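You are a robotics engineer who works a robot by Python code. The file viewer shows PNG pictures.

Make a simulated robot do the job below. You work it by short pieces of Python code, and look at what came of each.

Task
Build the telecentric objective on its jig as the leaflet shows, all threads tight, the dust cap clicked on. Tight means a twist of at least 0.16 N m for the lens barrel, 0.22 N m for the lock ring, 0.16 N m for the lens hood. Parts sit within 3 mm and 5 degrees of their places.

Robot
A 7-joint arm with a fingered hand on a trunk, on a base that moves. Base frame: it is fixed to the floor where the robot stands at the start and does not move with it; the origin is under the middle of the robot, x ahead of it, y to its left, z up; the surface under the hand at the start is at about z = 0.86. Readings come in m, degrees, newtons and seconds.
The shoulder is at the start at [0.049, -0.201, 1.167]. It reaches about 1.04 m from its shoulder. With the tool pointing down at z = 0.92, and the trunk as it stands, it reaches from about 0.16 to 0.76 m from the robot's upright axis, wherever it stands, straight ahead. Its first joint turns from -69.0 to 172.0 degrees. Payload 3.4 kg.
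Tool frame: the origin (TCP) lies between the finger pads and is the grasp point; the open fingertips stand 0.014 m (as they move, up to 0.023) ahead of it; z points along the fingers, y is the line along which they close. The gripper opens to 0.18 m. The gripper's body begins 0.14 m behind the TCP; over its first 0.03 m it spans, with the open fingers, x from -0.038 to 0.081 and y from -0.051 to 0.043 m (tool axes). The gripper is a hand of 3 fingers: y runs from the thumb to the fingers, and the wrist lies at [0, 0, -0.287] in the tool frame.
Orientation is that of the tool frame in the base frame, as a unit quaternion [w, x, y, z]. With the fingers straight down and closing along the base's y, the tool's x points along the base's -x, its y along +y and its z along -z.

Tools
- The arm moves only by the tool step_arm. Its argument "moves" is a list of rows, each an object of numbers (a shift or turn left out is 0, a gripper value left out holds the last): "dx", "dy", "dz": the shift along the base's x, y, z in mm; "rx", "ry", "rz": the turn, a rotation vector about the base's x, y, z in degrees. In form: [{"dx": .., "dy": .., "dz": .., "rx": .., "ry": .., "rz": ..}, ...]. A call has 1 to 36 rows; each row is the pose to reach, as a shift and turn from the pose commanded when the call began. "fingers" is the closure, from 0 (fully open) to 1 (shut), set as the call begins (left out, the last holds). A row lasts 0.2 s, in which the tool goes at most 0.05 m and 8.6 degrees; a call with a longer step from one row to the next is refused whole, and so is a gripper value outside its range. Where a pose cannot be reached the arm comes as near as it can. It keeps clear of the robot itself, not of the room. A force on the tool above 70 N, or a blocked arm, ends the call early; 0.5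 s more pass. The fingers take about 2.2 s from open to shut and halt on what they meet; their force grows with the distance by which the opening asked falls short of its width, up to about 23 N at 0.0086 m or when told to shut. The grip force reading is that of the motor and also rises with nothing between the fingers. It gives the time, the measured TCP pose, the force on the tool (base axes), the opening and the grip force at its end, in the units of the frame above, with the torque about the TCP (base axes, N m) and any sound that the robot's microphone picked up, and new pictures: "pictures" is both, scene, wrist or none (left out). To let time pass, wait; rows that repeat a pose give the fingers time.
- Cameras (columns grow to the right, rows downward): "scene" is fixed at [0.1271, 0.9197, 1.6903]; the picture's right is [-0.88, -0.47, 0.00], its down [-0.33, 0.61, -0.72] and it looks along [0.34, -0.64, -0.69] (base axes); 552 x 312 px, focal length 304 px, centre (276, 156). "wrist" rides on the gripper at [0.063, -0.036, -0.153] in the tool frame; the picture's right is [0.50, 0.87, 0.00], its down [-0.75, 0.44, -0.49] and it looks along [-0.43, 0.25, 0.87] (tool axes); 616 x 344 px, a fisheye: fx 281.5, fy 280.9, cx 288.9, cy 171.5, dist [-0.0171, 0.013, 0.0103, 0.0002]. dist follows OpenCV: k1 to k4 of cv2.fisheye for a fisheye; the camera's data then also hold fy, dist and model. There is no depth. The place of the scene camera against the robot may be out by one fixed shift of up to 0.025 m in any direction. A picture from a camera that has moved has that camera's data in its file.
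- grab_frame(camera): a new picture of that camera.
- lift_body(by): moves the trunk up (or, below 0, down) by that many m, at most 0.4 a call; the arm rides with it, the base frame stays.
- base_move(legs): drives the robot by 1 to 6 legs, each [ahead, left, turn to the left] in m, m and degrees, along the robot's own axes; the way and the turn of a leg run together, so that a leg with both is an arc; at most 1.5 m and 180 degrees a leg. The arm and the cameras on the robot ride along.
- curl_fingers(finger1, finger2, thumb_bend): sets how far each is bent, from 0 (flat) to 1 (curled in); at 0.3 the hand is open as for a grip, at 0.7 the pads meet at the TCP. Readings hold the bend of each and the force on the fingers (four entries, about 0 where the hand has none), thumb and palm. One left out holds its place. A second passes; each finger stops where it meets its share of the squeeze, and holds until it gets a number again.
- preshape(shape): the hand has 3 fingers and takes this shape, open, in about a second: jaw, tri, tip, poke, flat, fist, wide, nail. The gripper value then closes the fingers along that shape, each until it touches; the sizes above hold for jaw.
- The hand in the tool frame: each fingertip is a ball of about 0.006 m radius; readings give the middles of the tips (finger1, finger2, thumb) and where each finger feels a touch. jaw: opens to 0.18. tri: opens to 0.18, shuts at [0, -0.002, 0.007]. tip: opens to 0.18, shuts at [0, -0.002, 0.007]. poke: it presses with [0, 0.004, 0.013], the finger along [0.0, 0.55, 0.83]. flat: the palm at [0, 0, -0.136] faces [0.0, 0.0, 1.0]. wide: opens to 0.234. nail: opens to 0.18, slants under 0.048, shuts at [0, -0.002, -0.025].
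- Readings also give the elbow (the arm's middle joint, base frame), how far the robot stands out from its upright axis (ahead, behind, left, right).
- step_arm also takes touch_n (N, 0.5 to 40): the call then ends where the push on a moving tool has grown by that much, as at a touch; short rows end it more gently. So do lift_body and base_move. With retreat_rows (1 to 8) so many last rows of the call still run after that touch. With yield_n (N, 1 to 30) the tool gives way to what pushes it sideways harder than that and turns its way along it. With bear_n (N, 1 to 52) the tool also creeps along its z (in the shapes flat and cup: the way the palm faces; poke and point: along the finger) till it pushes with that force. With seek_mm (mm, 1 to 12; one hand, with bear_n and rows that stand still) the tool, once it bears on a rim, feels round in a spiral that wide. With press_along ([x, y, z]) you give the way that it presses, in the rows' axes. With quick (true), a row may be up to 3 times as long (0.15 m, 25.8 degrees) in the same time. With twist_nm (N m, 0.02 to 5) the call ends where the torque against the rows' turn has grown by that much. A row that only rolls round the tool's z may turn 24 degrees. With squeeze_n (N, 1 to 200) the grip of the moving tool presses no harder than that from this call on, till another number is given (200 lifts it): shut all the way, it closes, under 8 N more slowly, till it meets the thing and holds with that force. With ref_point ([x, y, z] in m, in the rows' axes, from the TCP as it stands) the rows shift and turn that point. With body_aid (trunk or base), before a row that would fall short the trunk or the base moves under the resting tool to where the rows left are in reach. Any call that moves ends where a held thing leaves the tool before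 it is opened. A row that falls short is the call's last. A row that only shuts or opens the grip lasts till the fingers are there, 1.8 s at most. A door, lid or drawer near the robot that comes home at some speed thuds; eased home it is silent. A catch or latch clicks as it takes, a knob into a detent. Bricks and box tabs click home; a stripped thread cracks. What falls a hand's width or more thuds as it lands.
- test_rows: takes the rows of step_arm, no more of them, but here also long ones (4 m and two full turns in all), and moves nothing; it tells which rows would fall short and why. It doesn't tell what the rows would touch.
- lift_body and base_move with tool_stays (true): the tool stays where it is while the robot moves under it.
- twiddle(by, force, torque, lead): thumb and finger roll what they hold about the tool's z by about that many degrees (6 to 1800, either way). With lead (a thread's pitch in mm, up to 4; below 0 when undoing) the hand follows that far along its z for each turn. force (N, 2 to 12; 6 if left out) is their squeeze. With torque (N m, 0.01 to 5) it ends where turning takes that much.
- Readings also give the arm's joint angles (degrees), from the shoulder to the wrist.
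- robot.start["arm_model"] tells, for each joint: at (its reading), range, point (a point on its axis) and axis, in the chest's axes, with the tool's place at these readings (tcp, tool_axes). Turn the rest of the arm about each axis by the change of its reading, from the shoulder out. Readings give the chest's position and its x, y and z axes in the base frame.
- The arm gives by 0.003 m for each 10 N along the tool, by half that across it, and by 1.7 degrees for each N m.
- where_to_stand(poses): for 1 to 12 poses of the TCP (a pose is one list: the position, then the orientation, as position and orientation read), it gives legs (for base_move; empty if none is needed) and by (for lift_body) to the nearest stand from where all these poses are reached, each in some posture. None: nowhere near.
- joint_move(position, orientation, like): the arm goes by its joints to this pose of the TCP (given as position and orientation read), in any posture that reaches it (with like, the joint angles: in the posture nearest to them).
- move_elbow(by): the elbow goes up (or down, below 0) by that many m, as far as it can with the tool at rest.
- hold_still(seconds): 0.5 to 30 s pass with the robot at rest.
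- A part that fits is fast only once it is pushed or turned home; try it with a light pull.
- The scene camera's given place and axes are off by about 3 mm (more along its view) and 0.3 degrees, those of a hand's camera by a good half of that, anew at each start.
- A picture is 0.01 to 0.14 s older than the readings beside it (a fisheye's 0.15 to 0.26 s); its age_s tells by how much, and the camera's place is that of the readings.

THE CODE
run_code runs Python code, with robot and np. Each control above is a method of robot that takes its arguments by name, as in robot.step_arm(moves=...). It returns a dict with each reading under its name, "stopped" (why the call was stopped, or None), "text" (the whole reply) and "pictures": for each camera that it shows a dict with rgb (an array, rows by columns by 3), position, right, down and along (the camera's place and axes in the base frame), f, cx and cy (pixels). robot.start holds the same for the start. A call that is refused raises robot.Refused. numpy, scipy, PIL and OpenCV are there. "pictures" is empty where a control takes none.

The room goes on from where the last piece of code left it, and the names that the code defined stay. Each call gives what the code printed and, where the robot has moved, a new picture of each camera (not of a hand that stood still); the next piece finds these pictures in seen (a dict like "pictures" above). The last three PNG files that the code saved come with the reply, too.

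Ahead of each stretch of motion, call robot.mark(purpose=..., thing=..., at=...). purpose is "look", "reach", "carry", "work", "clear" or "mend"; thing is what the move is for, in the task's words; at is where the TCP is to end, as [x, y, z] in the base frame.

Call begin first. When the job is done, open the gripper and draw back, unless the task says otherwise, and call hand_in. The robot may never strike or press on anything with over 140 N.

Request:
begin()

```text
The code runs in /workdir/runs/start0.
t: 0.0
position: [0.4509, -0.0907, 1.1907]
orientation: [-0.001, 0.0, 1.0, 0.002]
wrist_force: [0.6, 0.1, 0.3]
torque: [-0.02, -0.02, 0.0]
gripper_width: 0.18
grasp_force: 0.1
shape: jaw
bend: [0.3, 0.3, 0.3]
finger forces: [0.0, 0.1, 0.0, 0.0, 0.0, 0.0]
fingertips: [[0.0834, 0.048, 0.0074], [-0.0837, 0.0484, 0.0075], [-0.0005, -0.0955, 0.007]]
joint angles: [120.8, 33.7, -77.0, 91.6, -66.2, 115.1, 155.7]
elbow: [0.3508, -0.3876, 1.3201]
trunk travel left (down, up): [-0.275, 0.267]
robot x, y, heading: [0.0006, -0.0024, 0.1]
stands out: [0.565, 0.255, 0.238, 0.472]
chest position: [0.0332, -0.0038, 1.1688]
chest axes: [[0.9951, 0.0004, -0.0992], [0.0, 1.0, 0.0036], [0.0992, -0.0035, 0.9951]]
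at 0 s; pictures: scene, wrist
```

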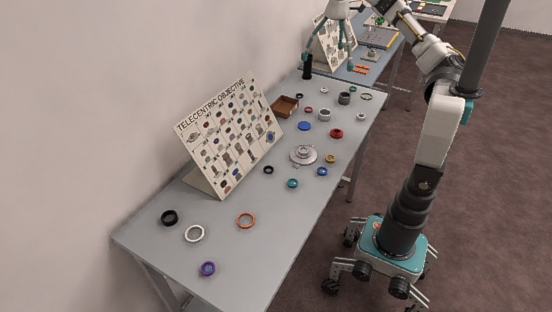

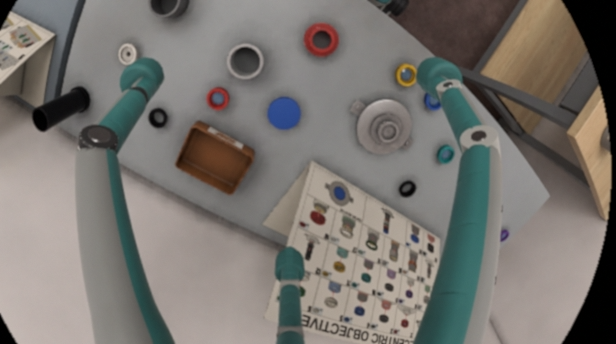

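```python
from PIL import Image
import cv2, json
print(robot.start.keys())
for k,v in robot.start['pictures'].items():
    print(k,{a:(b if a!='rgb' else b.shape) for a,b in v.items()})
print(robot.start['arm_model'])
def up(img,name,box=None,s=3):
    im=Image.fromarray(img)
    if box: im=im.crop(box)
    im=im.resize((int(im.width*s),int(im.height*s)),Image.BICUBIC); im.save(name)
P0=robot.start['pictures']
up(P0['scene']['rgb'],'s.png',(140,40,400,290),5)
up(P0['wrist']['rgb'],'w.png',None,2.5)
up(P0['wrist']['rgb'][::-1,::-1].copy(),'l.png',(616-450,0,616-260,190),6)
```

```text
dict_keys(['stopped', 'text', 't', 'position', 'orientation', 'wrist_force', 'torque', 'gripper_width', 'grasp_force', 'shape', 'bend', 'finger forces', 'fingertips', 'joint angles', 'elbow', 'trunk travel left (down, up)', 'robot x, y, heading', 'stands out', 'chest position', 'chest axes', 'pictures', 'arm_model'])
scene {'position': array([0.1271, 0.9197, 1.6903]), 'right': array([-0.8824, -0.4706,  0.    ]), 'down': array([-0.3253,  0.61  , -0.7226]), 'along': array([ 0.34  , -0.6376, -0.6913]), 'f': 303.5, 'cx': 276.0, 'cy': 156.0, 'age_s': 0.108, 'rgb': (312, 552, 3)}
wrist {'position': array([ 0.3872, -0.1269,  1.3448]), 'right': array([-0.5002,  0.8659,  0.0018]), 'down': array([0.7546, 0.4349, 0.4913]), 'along': array([ 0.4247,  0.2472, -0.871 ]), 'f': 281.5, 'cx': 288.9, 'cy': 171.5, 'fy': 280.9, 'dist': array([-0.0171,  0.013 ,  0.0103,  0.0002]), 'model': 'fisheye', 'age_s': 0.26, 'rgb': (344, 616, 3)}
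{'at': [120.8, 33.67, -77.02, 91.6, -66.23, 115.15, 155.71], 'range': [[-66.0, 170.0], [-23.0, 147.0], [-147.0, 147.0], [2.0, 144.0], [-164.0, 164.0], [-115.0, 115.0], [-172.0, 172.0]], 'point': [[0.0159, -0.1219, 0.0007], [0.0158, -0.1968, 0.001], [0.0982, -0.2607, 0.0507], [0.3014, -0.3835, 0.1817], [0.3619, -0.3065, 0.2478], [0.3808, -0.0793, 0.3515], [0.3864, -0.0796, 0.2968]], 'axis': [[-0.0004, -1.0, 0.0035], [0.515, -0.0032, -0.8572], [0.7132, -0.5531, 0.4306], [-0.6086, -0.184, 0.7718], [0.3276, 0.8277, 0.4556], [-0.9067, 0.411, -0.0948], [0.1014, -0.0059, -0.9948]], 'slides': [False, False, False, False, False, False, False], 'tcp': [0.41, -0.081, 0.0658], 'tool_axes': [[-0.9948, -0.0004, -0.1014], [0.0002, 1.0, -0.0059], [0.1014, -0.0059, -0.9948]]}
at 0 s; pictures: s.png, w.png, l.png
```

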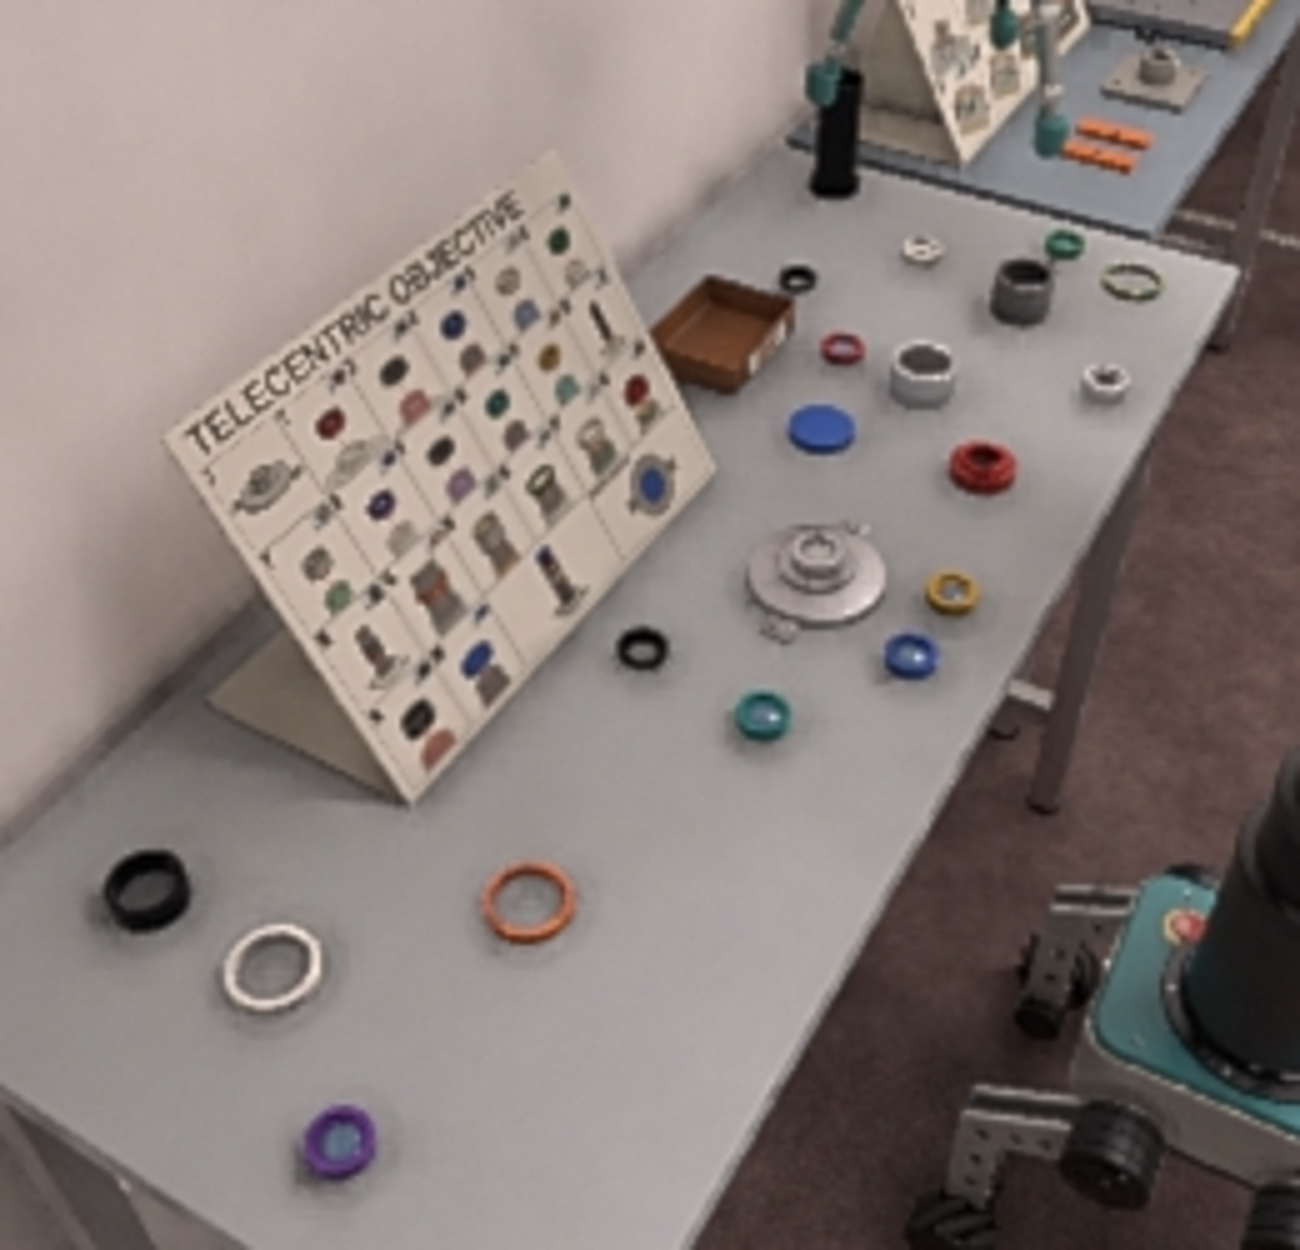

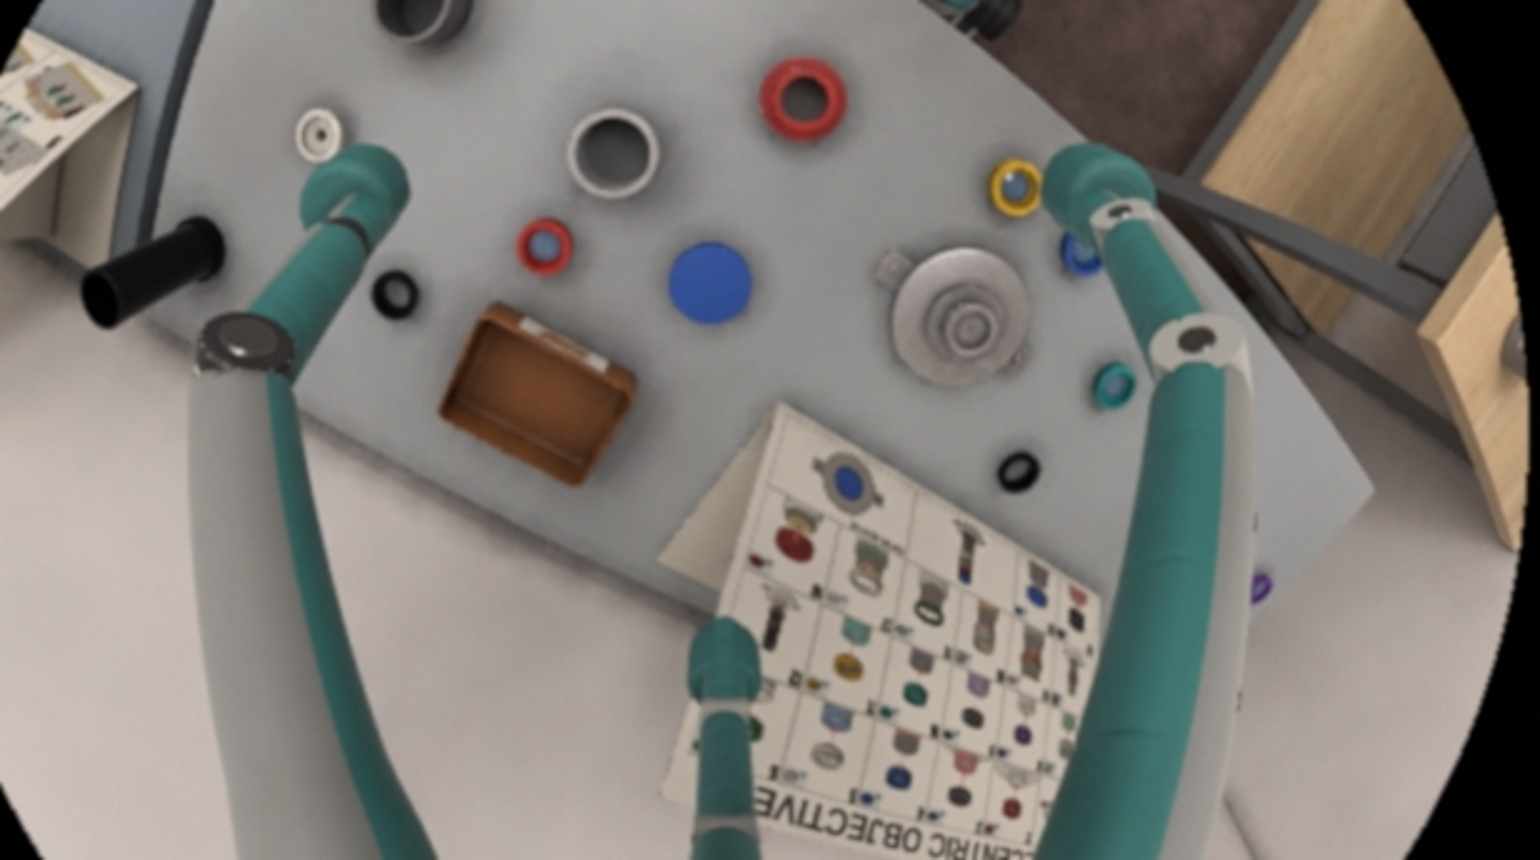

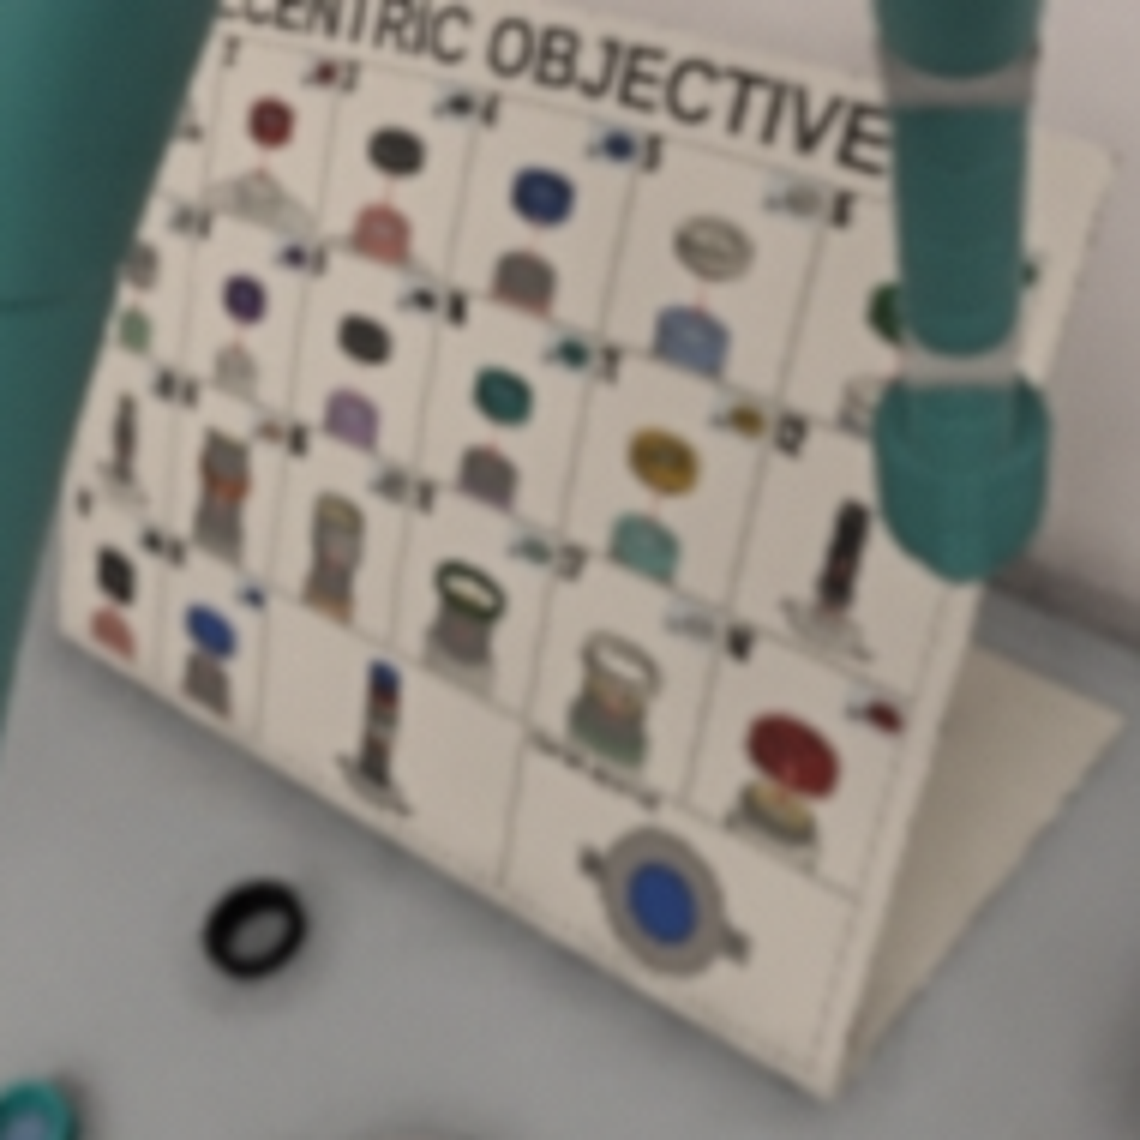

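```python
import time
from scipy.spatial.transform import Rotation as Rot
np.set_printoptions(precision=4,suppress=True,linewidth=160)
def ray(c,u,v):
    if c.get('model')=='fisheye':
        K=np.array([[c['f'],0,c['cx']],[0,c['fy'],c['cy']],[0,0,1.]])
        x=(u-c['cx'])/c['f']; y=(v-c['cy'])/c['fy']; td=np.hypot(x,y); k=c['dist']; th=td
        for i in range(30):
            th=th-(th*(1+k[0]*th**2+k[1]*th**4+k[2]*th**6+k[3]*th**8)-td)/(1+3*k[0]*th**2+5*k[1]*th**4+7*k[2]*th**6+9*k[3]*th**8)
        s=np.sin(th)/td if td>1e-9 else 1
        d=c['right']*x*s+c['down']*y*s+c['along']*np.cos(th)
    else:
        d=c['right']*(u-c['cx'])/c['f']+c['down']*(v-c['cy'])/c['f']+c['along']
    return np.array(c['position']),d/np.linalg.norm(d)
def proj(c,p):
    p=np.asarray(p,float); q=p-c['position']
    x=q@c['right'];y=q@c['down'];z=q@c['along']
    if c.get('model')=='fisheye':
        r=np.hypot(x,y); th=np.arctan2(r,z); k=c['dist']
        td=th*(1+k[0]*th**2+k[1]*th**4+k[2]*th**6+k[3]*th**8); s=td/np.maximum(r,1e-12)
        return np.stack([c['cx']+c['f']*x*s,c['cy']+c['fy']*y*s],-1)
    return np.stack([c['cx']+c['f']*x/z,c['cy']+c['f']*y/z],-1)
def onz(c,u,v,z):
    o,d=ray(c,u,v); return o+d*(z-o[2])/d[2]
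def tri(obs):
    A=np.zeros((3,3));b=np.zeros(3);R=[]
    for c,u,v in obs:
        o,d=ray(c,u,v);M=np.eye(3)-np.outer(d,d);A+=M;b+=M@o;R.append((M,o))
    p=np.linalg.solve(A,b); return p,[round(float(np.linalg.norm(M@(p-o))),4) for M,o in R]
S=P0['scene'];W=P0['wrist']
sc=lambda x,y:(140+x/5,40+y/5)
wc=lambda x,y:(x/2.5,y/2.5)
items={'redlens':((843,346),(545,247)),'bluecap':((822,426),(710,283)),'redring':((983,457),(804,98)),'silver':((922,358),(613,153)),'black1':((797,277),(395,294)),'white1':((922,247),(319,135)),'yellow':((952,588),(1016,187)),'teal':((762,711),(1114,386)),'black2':((642,645),(1019,472)),'jig':((817,546),(969,329)),
'leafBR':((716,468),(780,402)),'leafBL':((411,803),(1101,596)),'leafTR':((553,150),(662,794)),'tube':((838,76),(100,297))}
for k,(a,b) in items.items():
    print(k,*tri([(S,*sc(*a)),(W,*wc(*b))]),onz(S,*sc(*a),0.87),onz(W,*wc(*b),0.87))
for k,a in {'blackhood':(147,885),'whitering':(273,966),'orange':(528,900),'purple':(339,1137),'blue':(911,651),'white2':(1105,378),'grey':(1022,275),'green':(1064,242),'greenring':(1133,280)}.items():
    print(k,onz(S,*sc(*a),0.87))
```

```text
redlens [ 0.5445 -0.1732  0.8812] [0.0048, 0.0048] [ 0.5449 -0.1868  0.87  ] [ 0.5536 -0.1739  0.87  ]
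bluecap [ 0.5144 -0.0603  0.8766] [0.0045, 0.0045] [ 0.5126 -0.0673  0.87  ] [ 0.5209 -0.0586  0.87  ]
redring [ 0.3728 -0.0732  0.8852] [0.0038, 0.0038] [ 0.3737 -0.0928  0.87  ] [ 0.3761 -0.0705  0.87  ]
silver [ 0.4627 -0.1597  0.9021] [0.0032, 0.0032] [ 0.4729 -0.2036  0.87  ] [ 0.4716 -0.1615  0.87  ]
black1 [ 0.6318 -0.2637  0.8784] [0.004, 0.004] [ 0.6323 -0.2735  0.87  ] [ 0.6409 -0.2664  0.87  ]
white1 [ 0.5426 -0.365   0.8826] [0.0047, 0.0047] [ 0.5439 -0.3837  0.87  ] [ 0.5519 -0.3715  0.87  ]
yellow [0.3405 0.0839 0.8811] [0.0039, 0.0039] [0.3397 0.0715 0.87  ] [0.3433 0.0899 0.87  ]
teal [0.4148 0.2631 0.8796] [0.0033, 0.0033] [0.4147 0.2554 0.87  ] [0.4186 0.2723 0.87  ]
black2 [0.5228 0.2437 0.8769] [0.0033, 0.0033] [0.5225 0.2386 0.87  ] [0.5283 0.2505 0.87  ]
jig [0.4436 0.1082 0.9008] [0.0034, 0.0034] [0.4523 0.0767 0.87  ] [0.4512 0.1256 0.87  ]
leafBR [0.5702 0.0316 0.8749] [0.0041, 0.0041] [0.5682 0.0276 0.87  ] [0.5765 0.0342 0.87  ]
leafBL [0.5898 0.4437 0.8743] [0.0032, 0.0032] [0.5885 0.4419 0.87  ] [0.5952 0.451  0.87  ]
leafTR [0.7158 0.0249 1.1284] [0.003, 0.003] [ 0.9802 -0.3803  0.87  ] [1.1202 0.209  0.87  ]
tube [ 0.6793 -0.454   0.9949] [0.0027, 0.0027] [ 0.7745 -0.6965  0.87  ] [ 0.7883 -0.5732  0.87  ]
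blackhood [0.7003 0.5768 0.87  ]
whitering [0.5901 0.5858 0.87  ]
orange [0.4769 0.4707 0.87  ]
purple [0.4863 0.6556 0.87  ]
blue [0.3426 0.1496 0.87  ]
white2 [ 0.3148 -0.2528  0.87  ]
grey [ 0.4373 -0.3816  0.87  ]
green [ 0.4197 -0.4608  0.87  ]
greenring [ 0.3378 -0.4244  0.87  ]
at 0 s; pictures: none, as the robot has not moved
```

```python
def avg(cam,n=8):
    fr=[]
    for i in range(n):
        r=robot.grab_frame(camera=cam)
        c=r['pictures'][cam]; fr.append(c['rgb'].astype(np.float32))
    c=dict(c); c['f32']=np.mean(fr,0); c['rgb']=np.clip(c['f32']+.5,0,255).astype(np.uint8); c['sd']=float(np.std(fr,0).mean())
    return c
t0=time.time()
S=avg('scene',12);W0=avg('wrist',12)
print(S['sd'],W0['sd'],time.time()-t0)
r=robot.grab_frame(camera='wrist'); print(r['text'])
def rect(c,o,ex,ey,w,h,res=0.0004,interp=cv2.INTER_CUBIC):
    xs=np.arange(0,w,res);ys=np.arange(0,h,res)
    X,Y=np.meshgrid(xs,ys); Pp=o+X[...,None]*ex+Y[...,None]*ey
    uv=proj(c,Pp).astype(np.float32)
    return np.clip(cv2.remap(c.get('f32',c['rgb']).astype(np.float32),uv[...,0],uv[...,1],interp),0,255).astype(np.uint8)
BR=np.array([0.5702,0.0316,0.8749]);BL=np.array([0.5898,0.4437,0.8743]);TR=np.array([0.7158,0.0249,1.1284])
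lex=(BR-BL)/np.linalg.norm(BR-BL); ley=(BR-TR); ley-=lex*(ley@lex); LH=np.linalg.norm(ley); ley/=LH; ln=np.cross(ley,lex)
print(lex,ley,ln,LH,np.linalg.norm(BR-BL))
TL=BL-ley*LH
Image.fromarray(rect(S,TL-0.01*lex-0.01*ley,lex,ley,0.435,0.315,0.0003)).save('a.png')
Image.fromarray(rect(W0,TL-0.01*lex-0.01*ley,lex,ley,0.435,0.315,0.0003)).save('b.png')
up(S['rgb'],'c.png',(250,50,400,200),9)
```

```text
0.7315095067024231 4.832726955413818 14.53831148147583
taken
[-0.0475 -0.9989  0.0015] [-0.4979  0.0224 -0.8669] [-0.8659  0.0419  0.4984] 0.29241490944150106 0.41256627346403385
at 0 s; pictures: a.png, b.png, c.png
```

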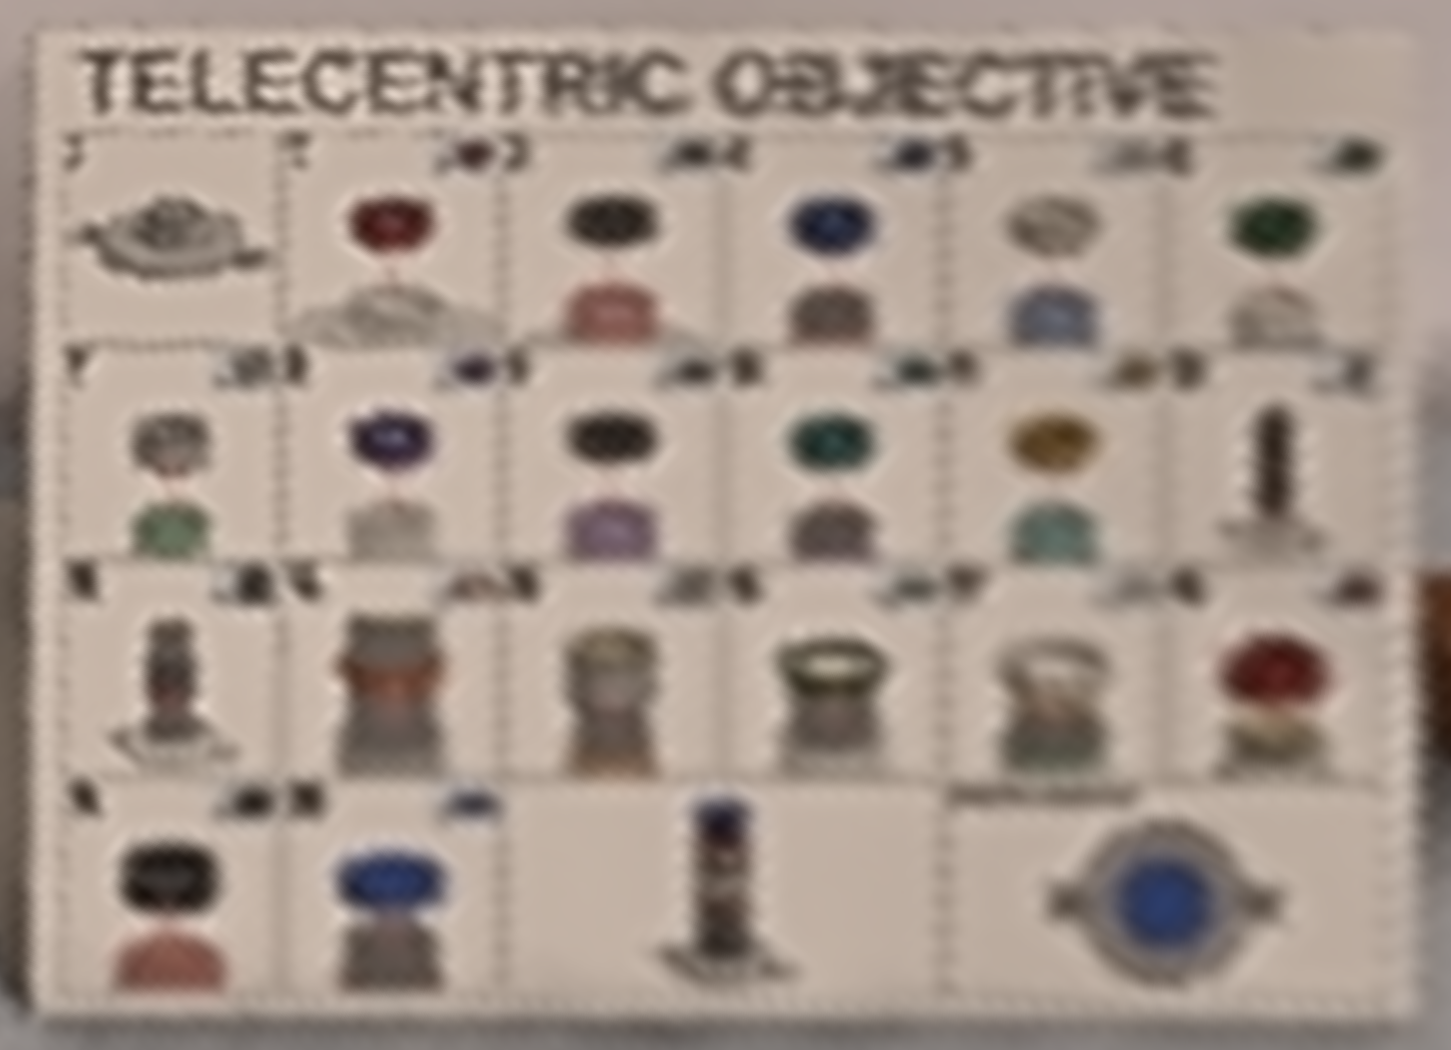

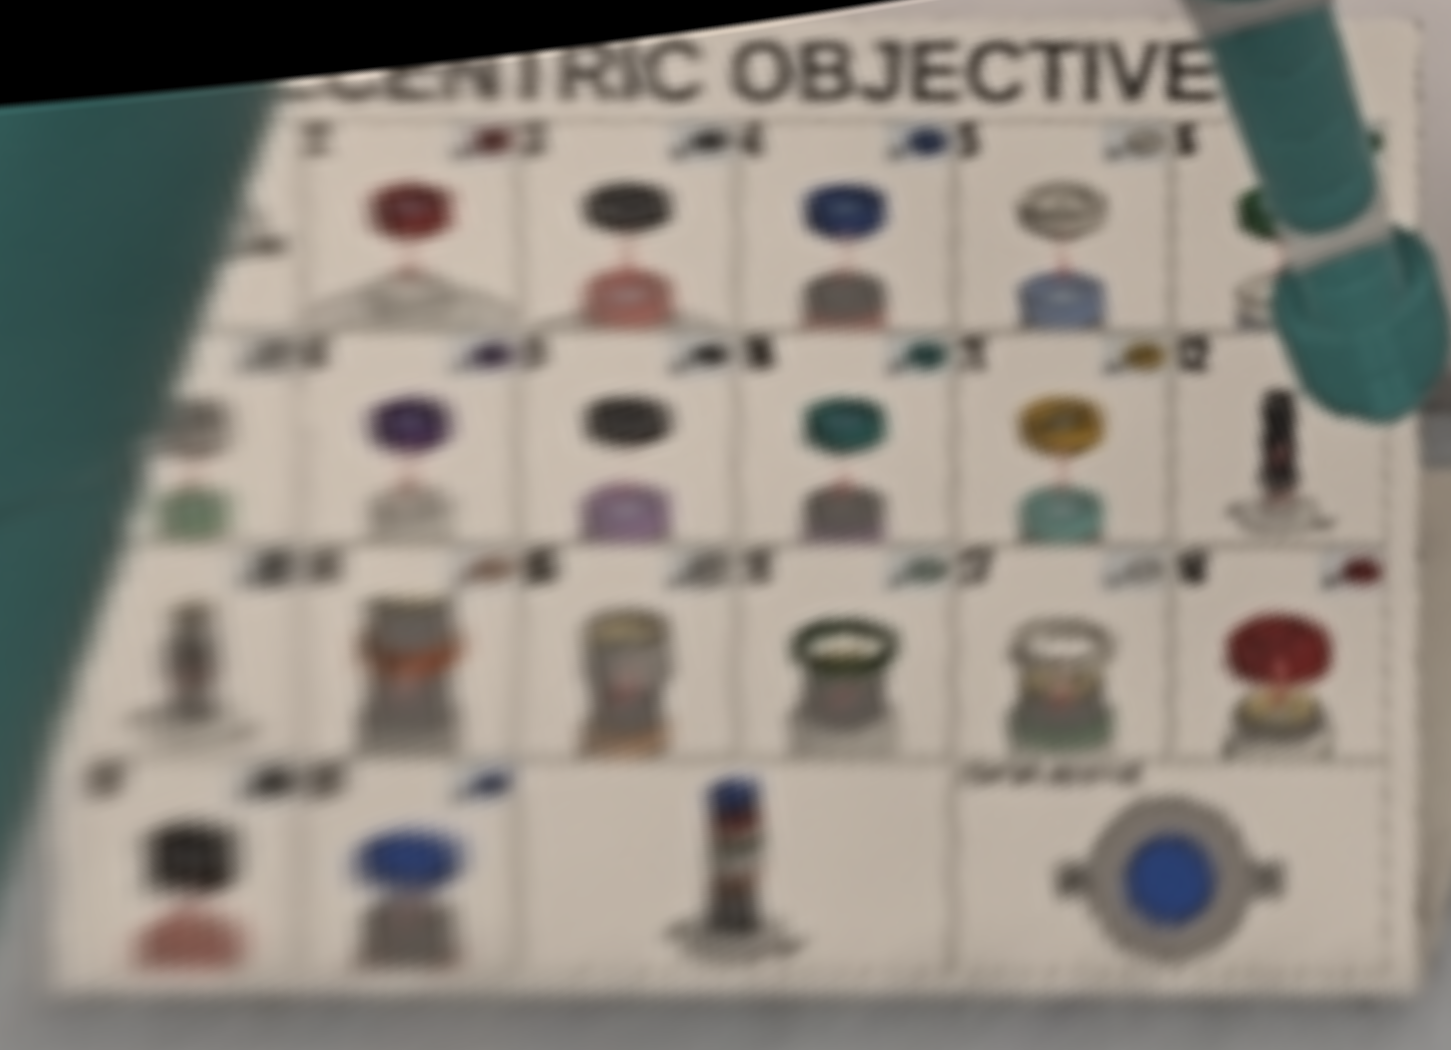

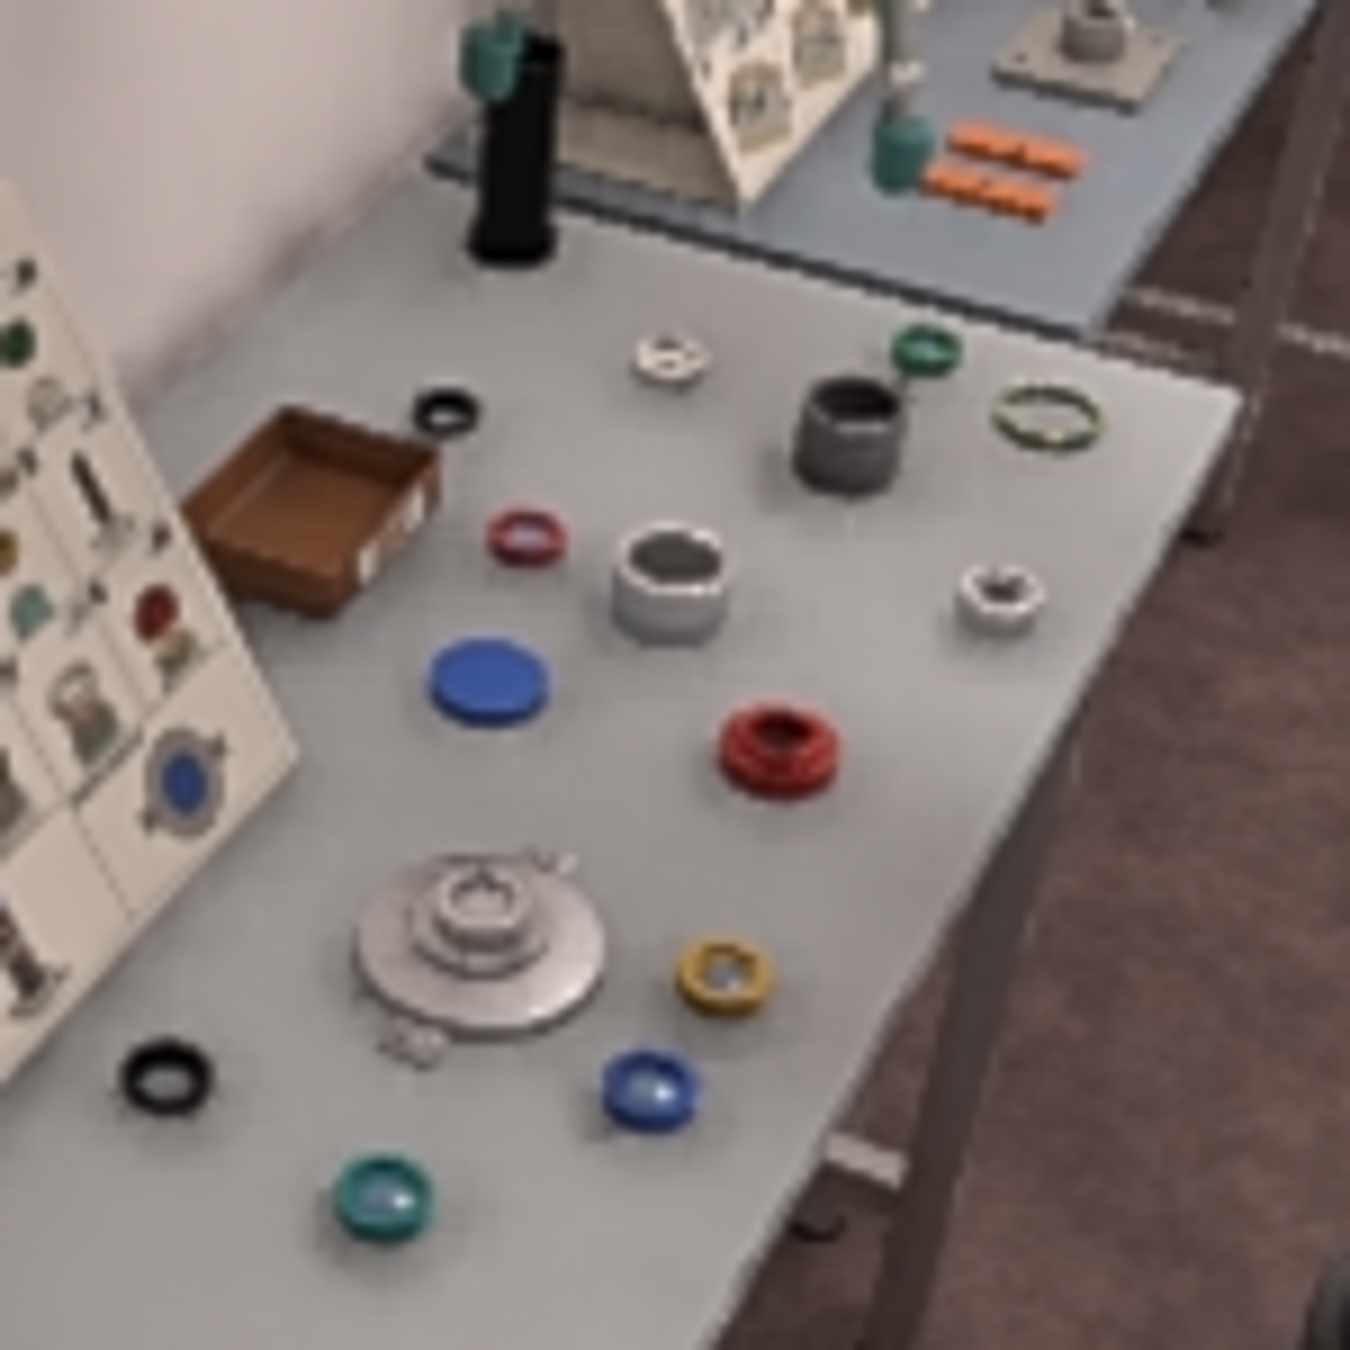

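```python
AM=robot.start['arm_model']
q0=np.array(AM['at']);JR=np.array(AM['range']);JP=np.array(AM['point']);JA=np.array(AM['axis']);JA/=np.linalg.norm(JA,axis=1)[:,None]
T0p=np.array(AM['tcp']);T0R=np.array(AM['tool_axes']).T
def fk(q):
    R=np.eye(3);t=np.zeros(3);pts=[];axs=[]
    for i in range(7):
        pts.append(R@JP[i]+t);axs.append(R@JA[i])
        Ri=Rot.from_rotvec(JA[i]*np.radians(q[i]-q0[i])).as_matrix()
        t=R@(JP[i]-Ri@JP[i])+t;R=R@Ri
    return R@T0p+t,R@T0R,np.array(pts),np.array(axs)
def q2R(q): return Rot.from_quat([q[1],q[2],q[3],q[0]]).as_matrix()
def R2q(R):
    q=Rot.from_matrix(R).as_quat(); return [float(q[3]),float(q[0]),float(q[1]),float(q[2])]
RD=np.diag([-1.,1,-1])
def Ryaw(a): return Rot.from_euler('z',a,degrees=True).as_matrix()@RD
cp=np.array(robot.start['chest position']);cR=np.array(robot.start['chest axes']).T
p,R,pts,axs=fk(q0);print(cp+cR@p,cR@R); print(cp+pts@cR.T)
print(np.linalg.norm(pts[1]-pts[3]),np.linalg.norm(pts[5]-pts[3]))
POS={'red':(0.548,-0.172),'black1':(0.635,-0.263),'blue':(0.343,0.155),'white1':(0.545,-0.365),'green':(0.42,-0.45),'white2':(0.315,-0.24),'purple':(0.486,0.66),'black2':(0.523,0.245),'teal':(0.415,0.265),'yellow':(0.341,0.086),'tube':(0.68,-0.454),'grey':(0.43,-0.34),'orange':(0.477,0.475),'silver':(0.463,-0.16),'greenring':(0.338,-0.415),'whitering':(0.59,0.59),'redring':(0.373,-0.073),'hood':(0.70,0.585),'cap':(0.515,-0.06)}
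JIG=np.array([0.445,0.11])
for k,v in POS.items():
    r=robot.where_to_stand(poses=[[v[0],v[1],0.89 if k!='tube' else 0.98]+R2q(Ryaw(0)),[JIG[0],JIG[1],0.92]+R2q(Ryaw(0)),[JIG[0],JIG[1],1.17]+R2q(Ryaw(0))])
    print(k,r['text'])
im=W0['rgb'].copy(); im=cv2.resize(im,None,fx=2.5,fy=2.5,interpolation=cv2.INTER_CUBIC)
Rt=q2R(robot.start['orientation']);pt=np.array(robot.start['position'])
for f in robot.start['fingertips']:
    pw=pt+Rt@np.array(f);uv=proj(W0,pw); d=np.linalg.norm(pw-W0['position'])
    cv2.circle(im,tuple(int(x) for x in (uv+.5)*2.5),int(0.006/d*281*2.5),(255,255,0),1)
Image.fromarray(im).save('a.png')
```

```text
[ 0.4477 -0.0849  1.1933] [[-1.     -0.0004  0.0022]
 [-0.0004  1.     -0.0024]
 [-0.0022 -0.0023 -1.    ]]
[[ 0.0491 -0.1257  1.1675]
 [ 0.049  -0.2006  1.1675]
 [ 0.1359 -0.2646  1.2086]
 [ 0.3511 -0.3878  1.3183]
 [ 0.4179 -0.311   1.3784]
 [ 0.447  -0.0842  1.4805]
 [ 0.4471 -0.0843  1.4255]]
0.3861045713275097 0.35731504306424045
red legs: []
by: 0.0
black1 legs: []
by: 0.0
blue legs: []
by: 0.0
white1 legs: []
by: 0.0
green legs: []
by: 0.0
white2 legs: []
by: 0.0
purple legs: [[0.075, 0.375, 0.0]]
by: 0.0
black2 legs: [[0.0, 0.075, 0.0]]
by: 0.0
teal legs: []
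by: 0.0
yellow legs: []
by: 0.0
tube legs: [[0.075, -0.075, 0.0]]
by: 0.0
grey legs: []
by: 0.0
orange legs: [[0.15, 0.15, 0.0]]
by: 0.0
silver legs: []
by: 0.0
greenring legs: []
by: 0.0
whitering legs: [[0.15, 0.375, 0.0]]
by: 0.0
redring legs: []
by: 0.0
hood legs: [[0.15, 0.45, 0.0]]
by: 0.0
cap legs: []
by: 0.0
at 0 s; pictures: scene, wrist, a.png
```

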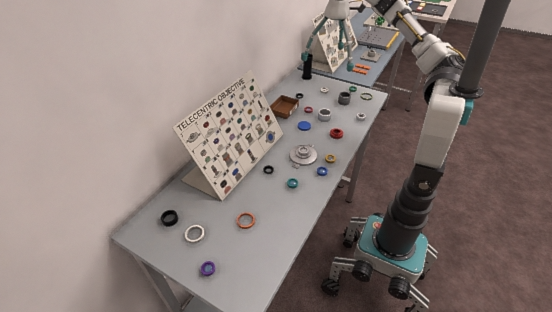

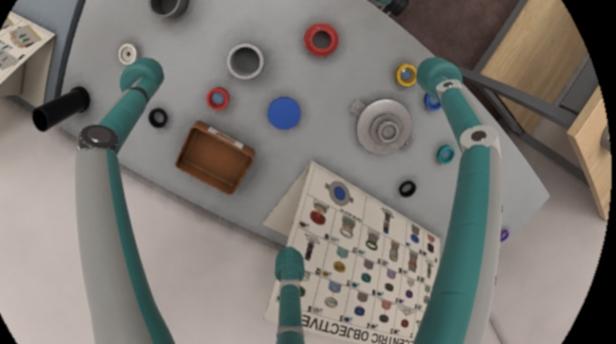

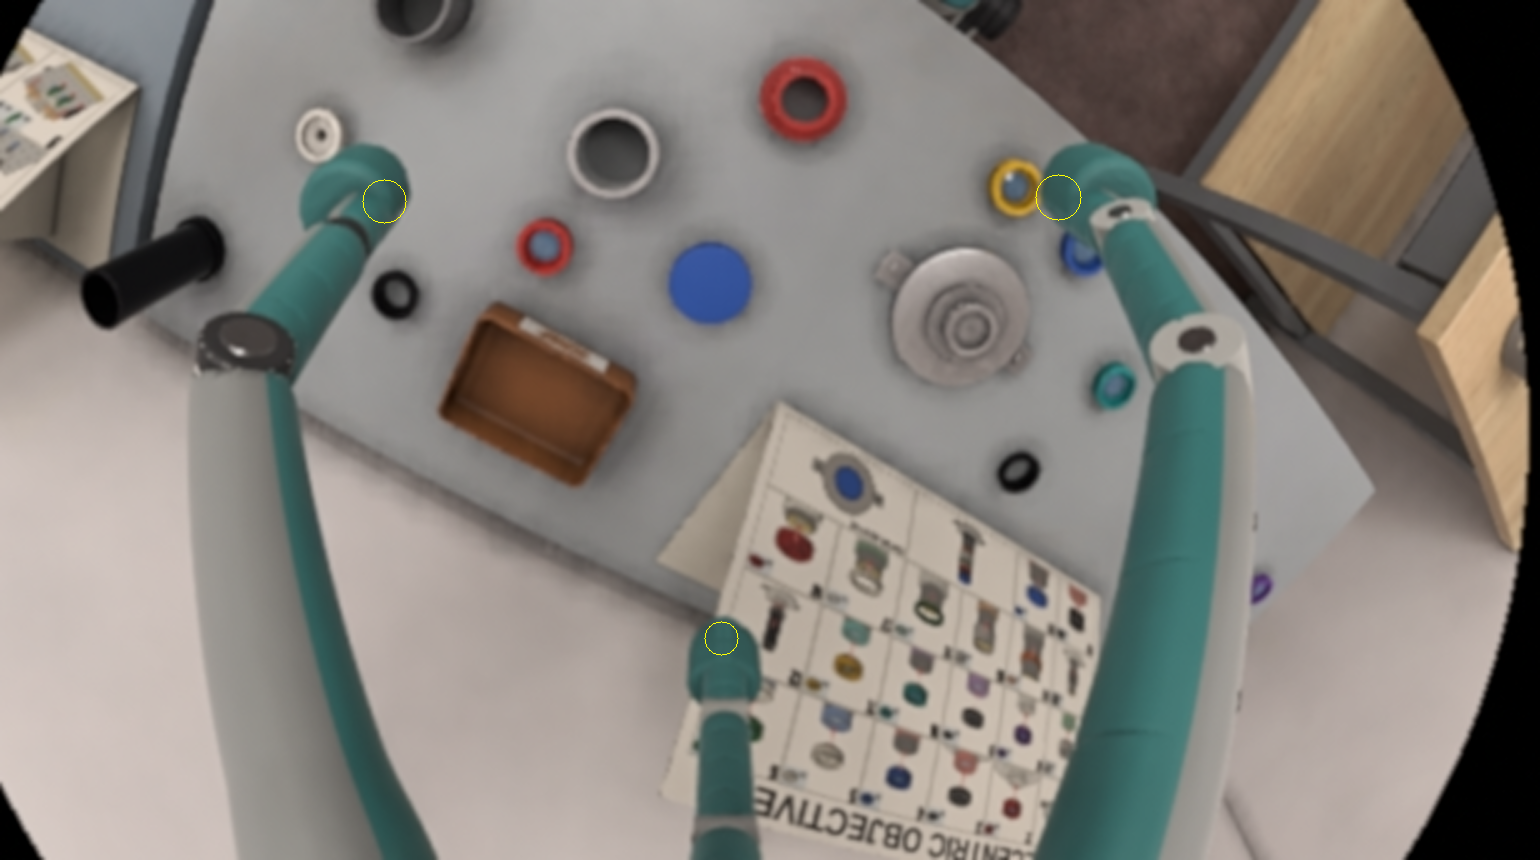

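```python
print(robot.start['orientation'],robot.start['position'])
def topview(c,x0,x1,y0,y1,z,res=0.001,grid=0.05,marks=None):
    # picture up = +x, picture right = -y
    im=rect(c,np.array([x1,y1,z]),np.array([0,-1.,0]),np.array([-1.,0,0]),y1-y0,x1-x0,res).copy()
    if grid:
        for x in np.arange(np.ceil(x0/grid)*grid,x1,grid):
            v=int((x1-x)/res); cv2.line(im,(0,v),(8,v),(255,255,0),1); cv2.putText(im,'%.3f'%x,(8,v+4),0,0.4,(255,255,0),1)
            for y in np.arange(np.ceil(y0/grid)*grid,y1,grid):
                u=int((y1-y)/res); cv2.drawMarker(im,(u,v),(255,255,0),0,5,1)
        for y in np.arange(np.ceil(y0/grid)*grid,y1,grid):
            u=int((y1-y)/res); cv2.putText(im,'%.3f'%y,(u-15,12),0,0.35,(255,255,0),1)
    return im
Image.fromarray(topview(W0,0.2,0.85,-0.6,0.4,0.875,0.0007)).save('a.png')
Image.fromarray(topview(S,-0.1,0.9,-0.65,0.85,0.87,0.001,0.1)).save('b.png')
up(S['rgb'],'c.png',(300,0,552,312),4)
```

```text
[-0.001, 0.0, 1.0, 0.002] [0.4509, -0.0907, 1.1907]
at 0 s; pictures: a.png, b.png, c.png
```

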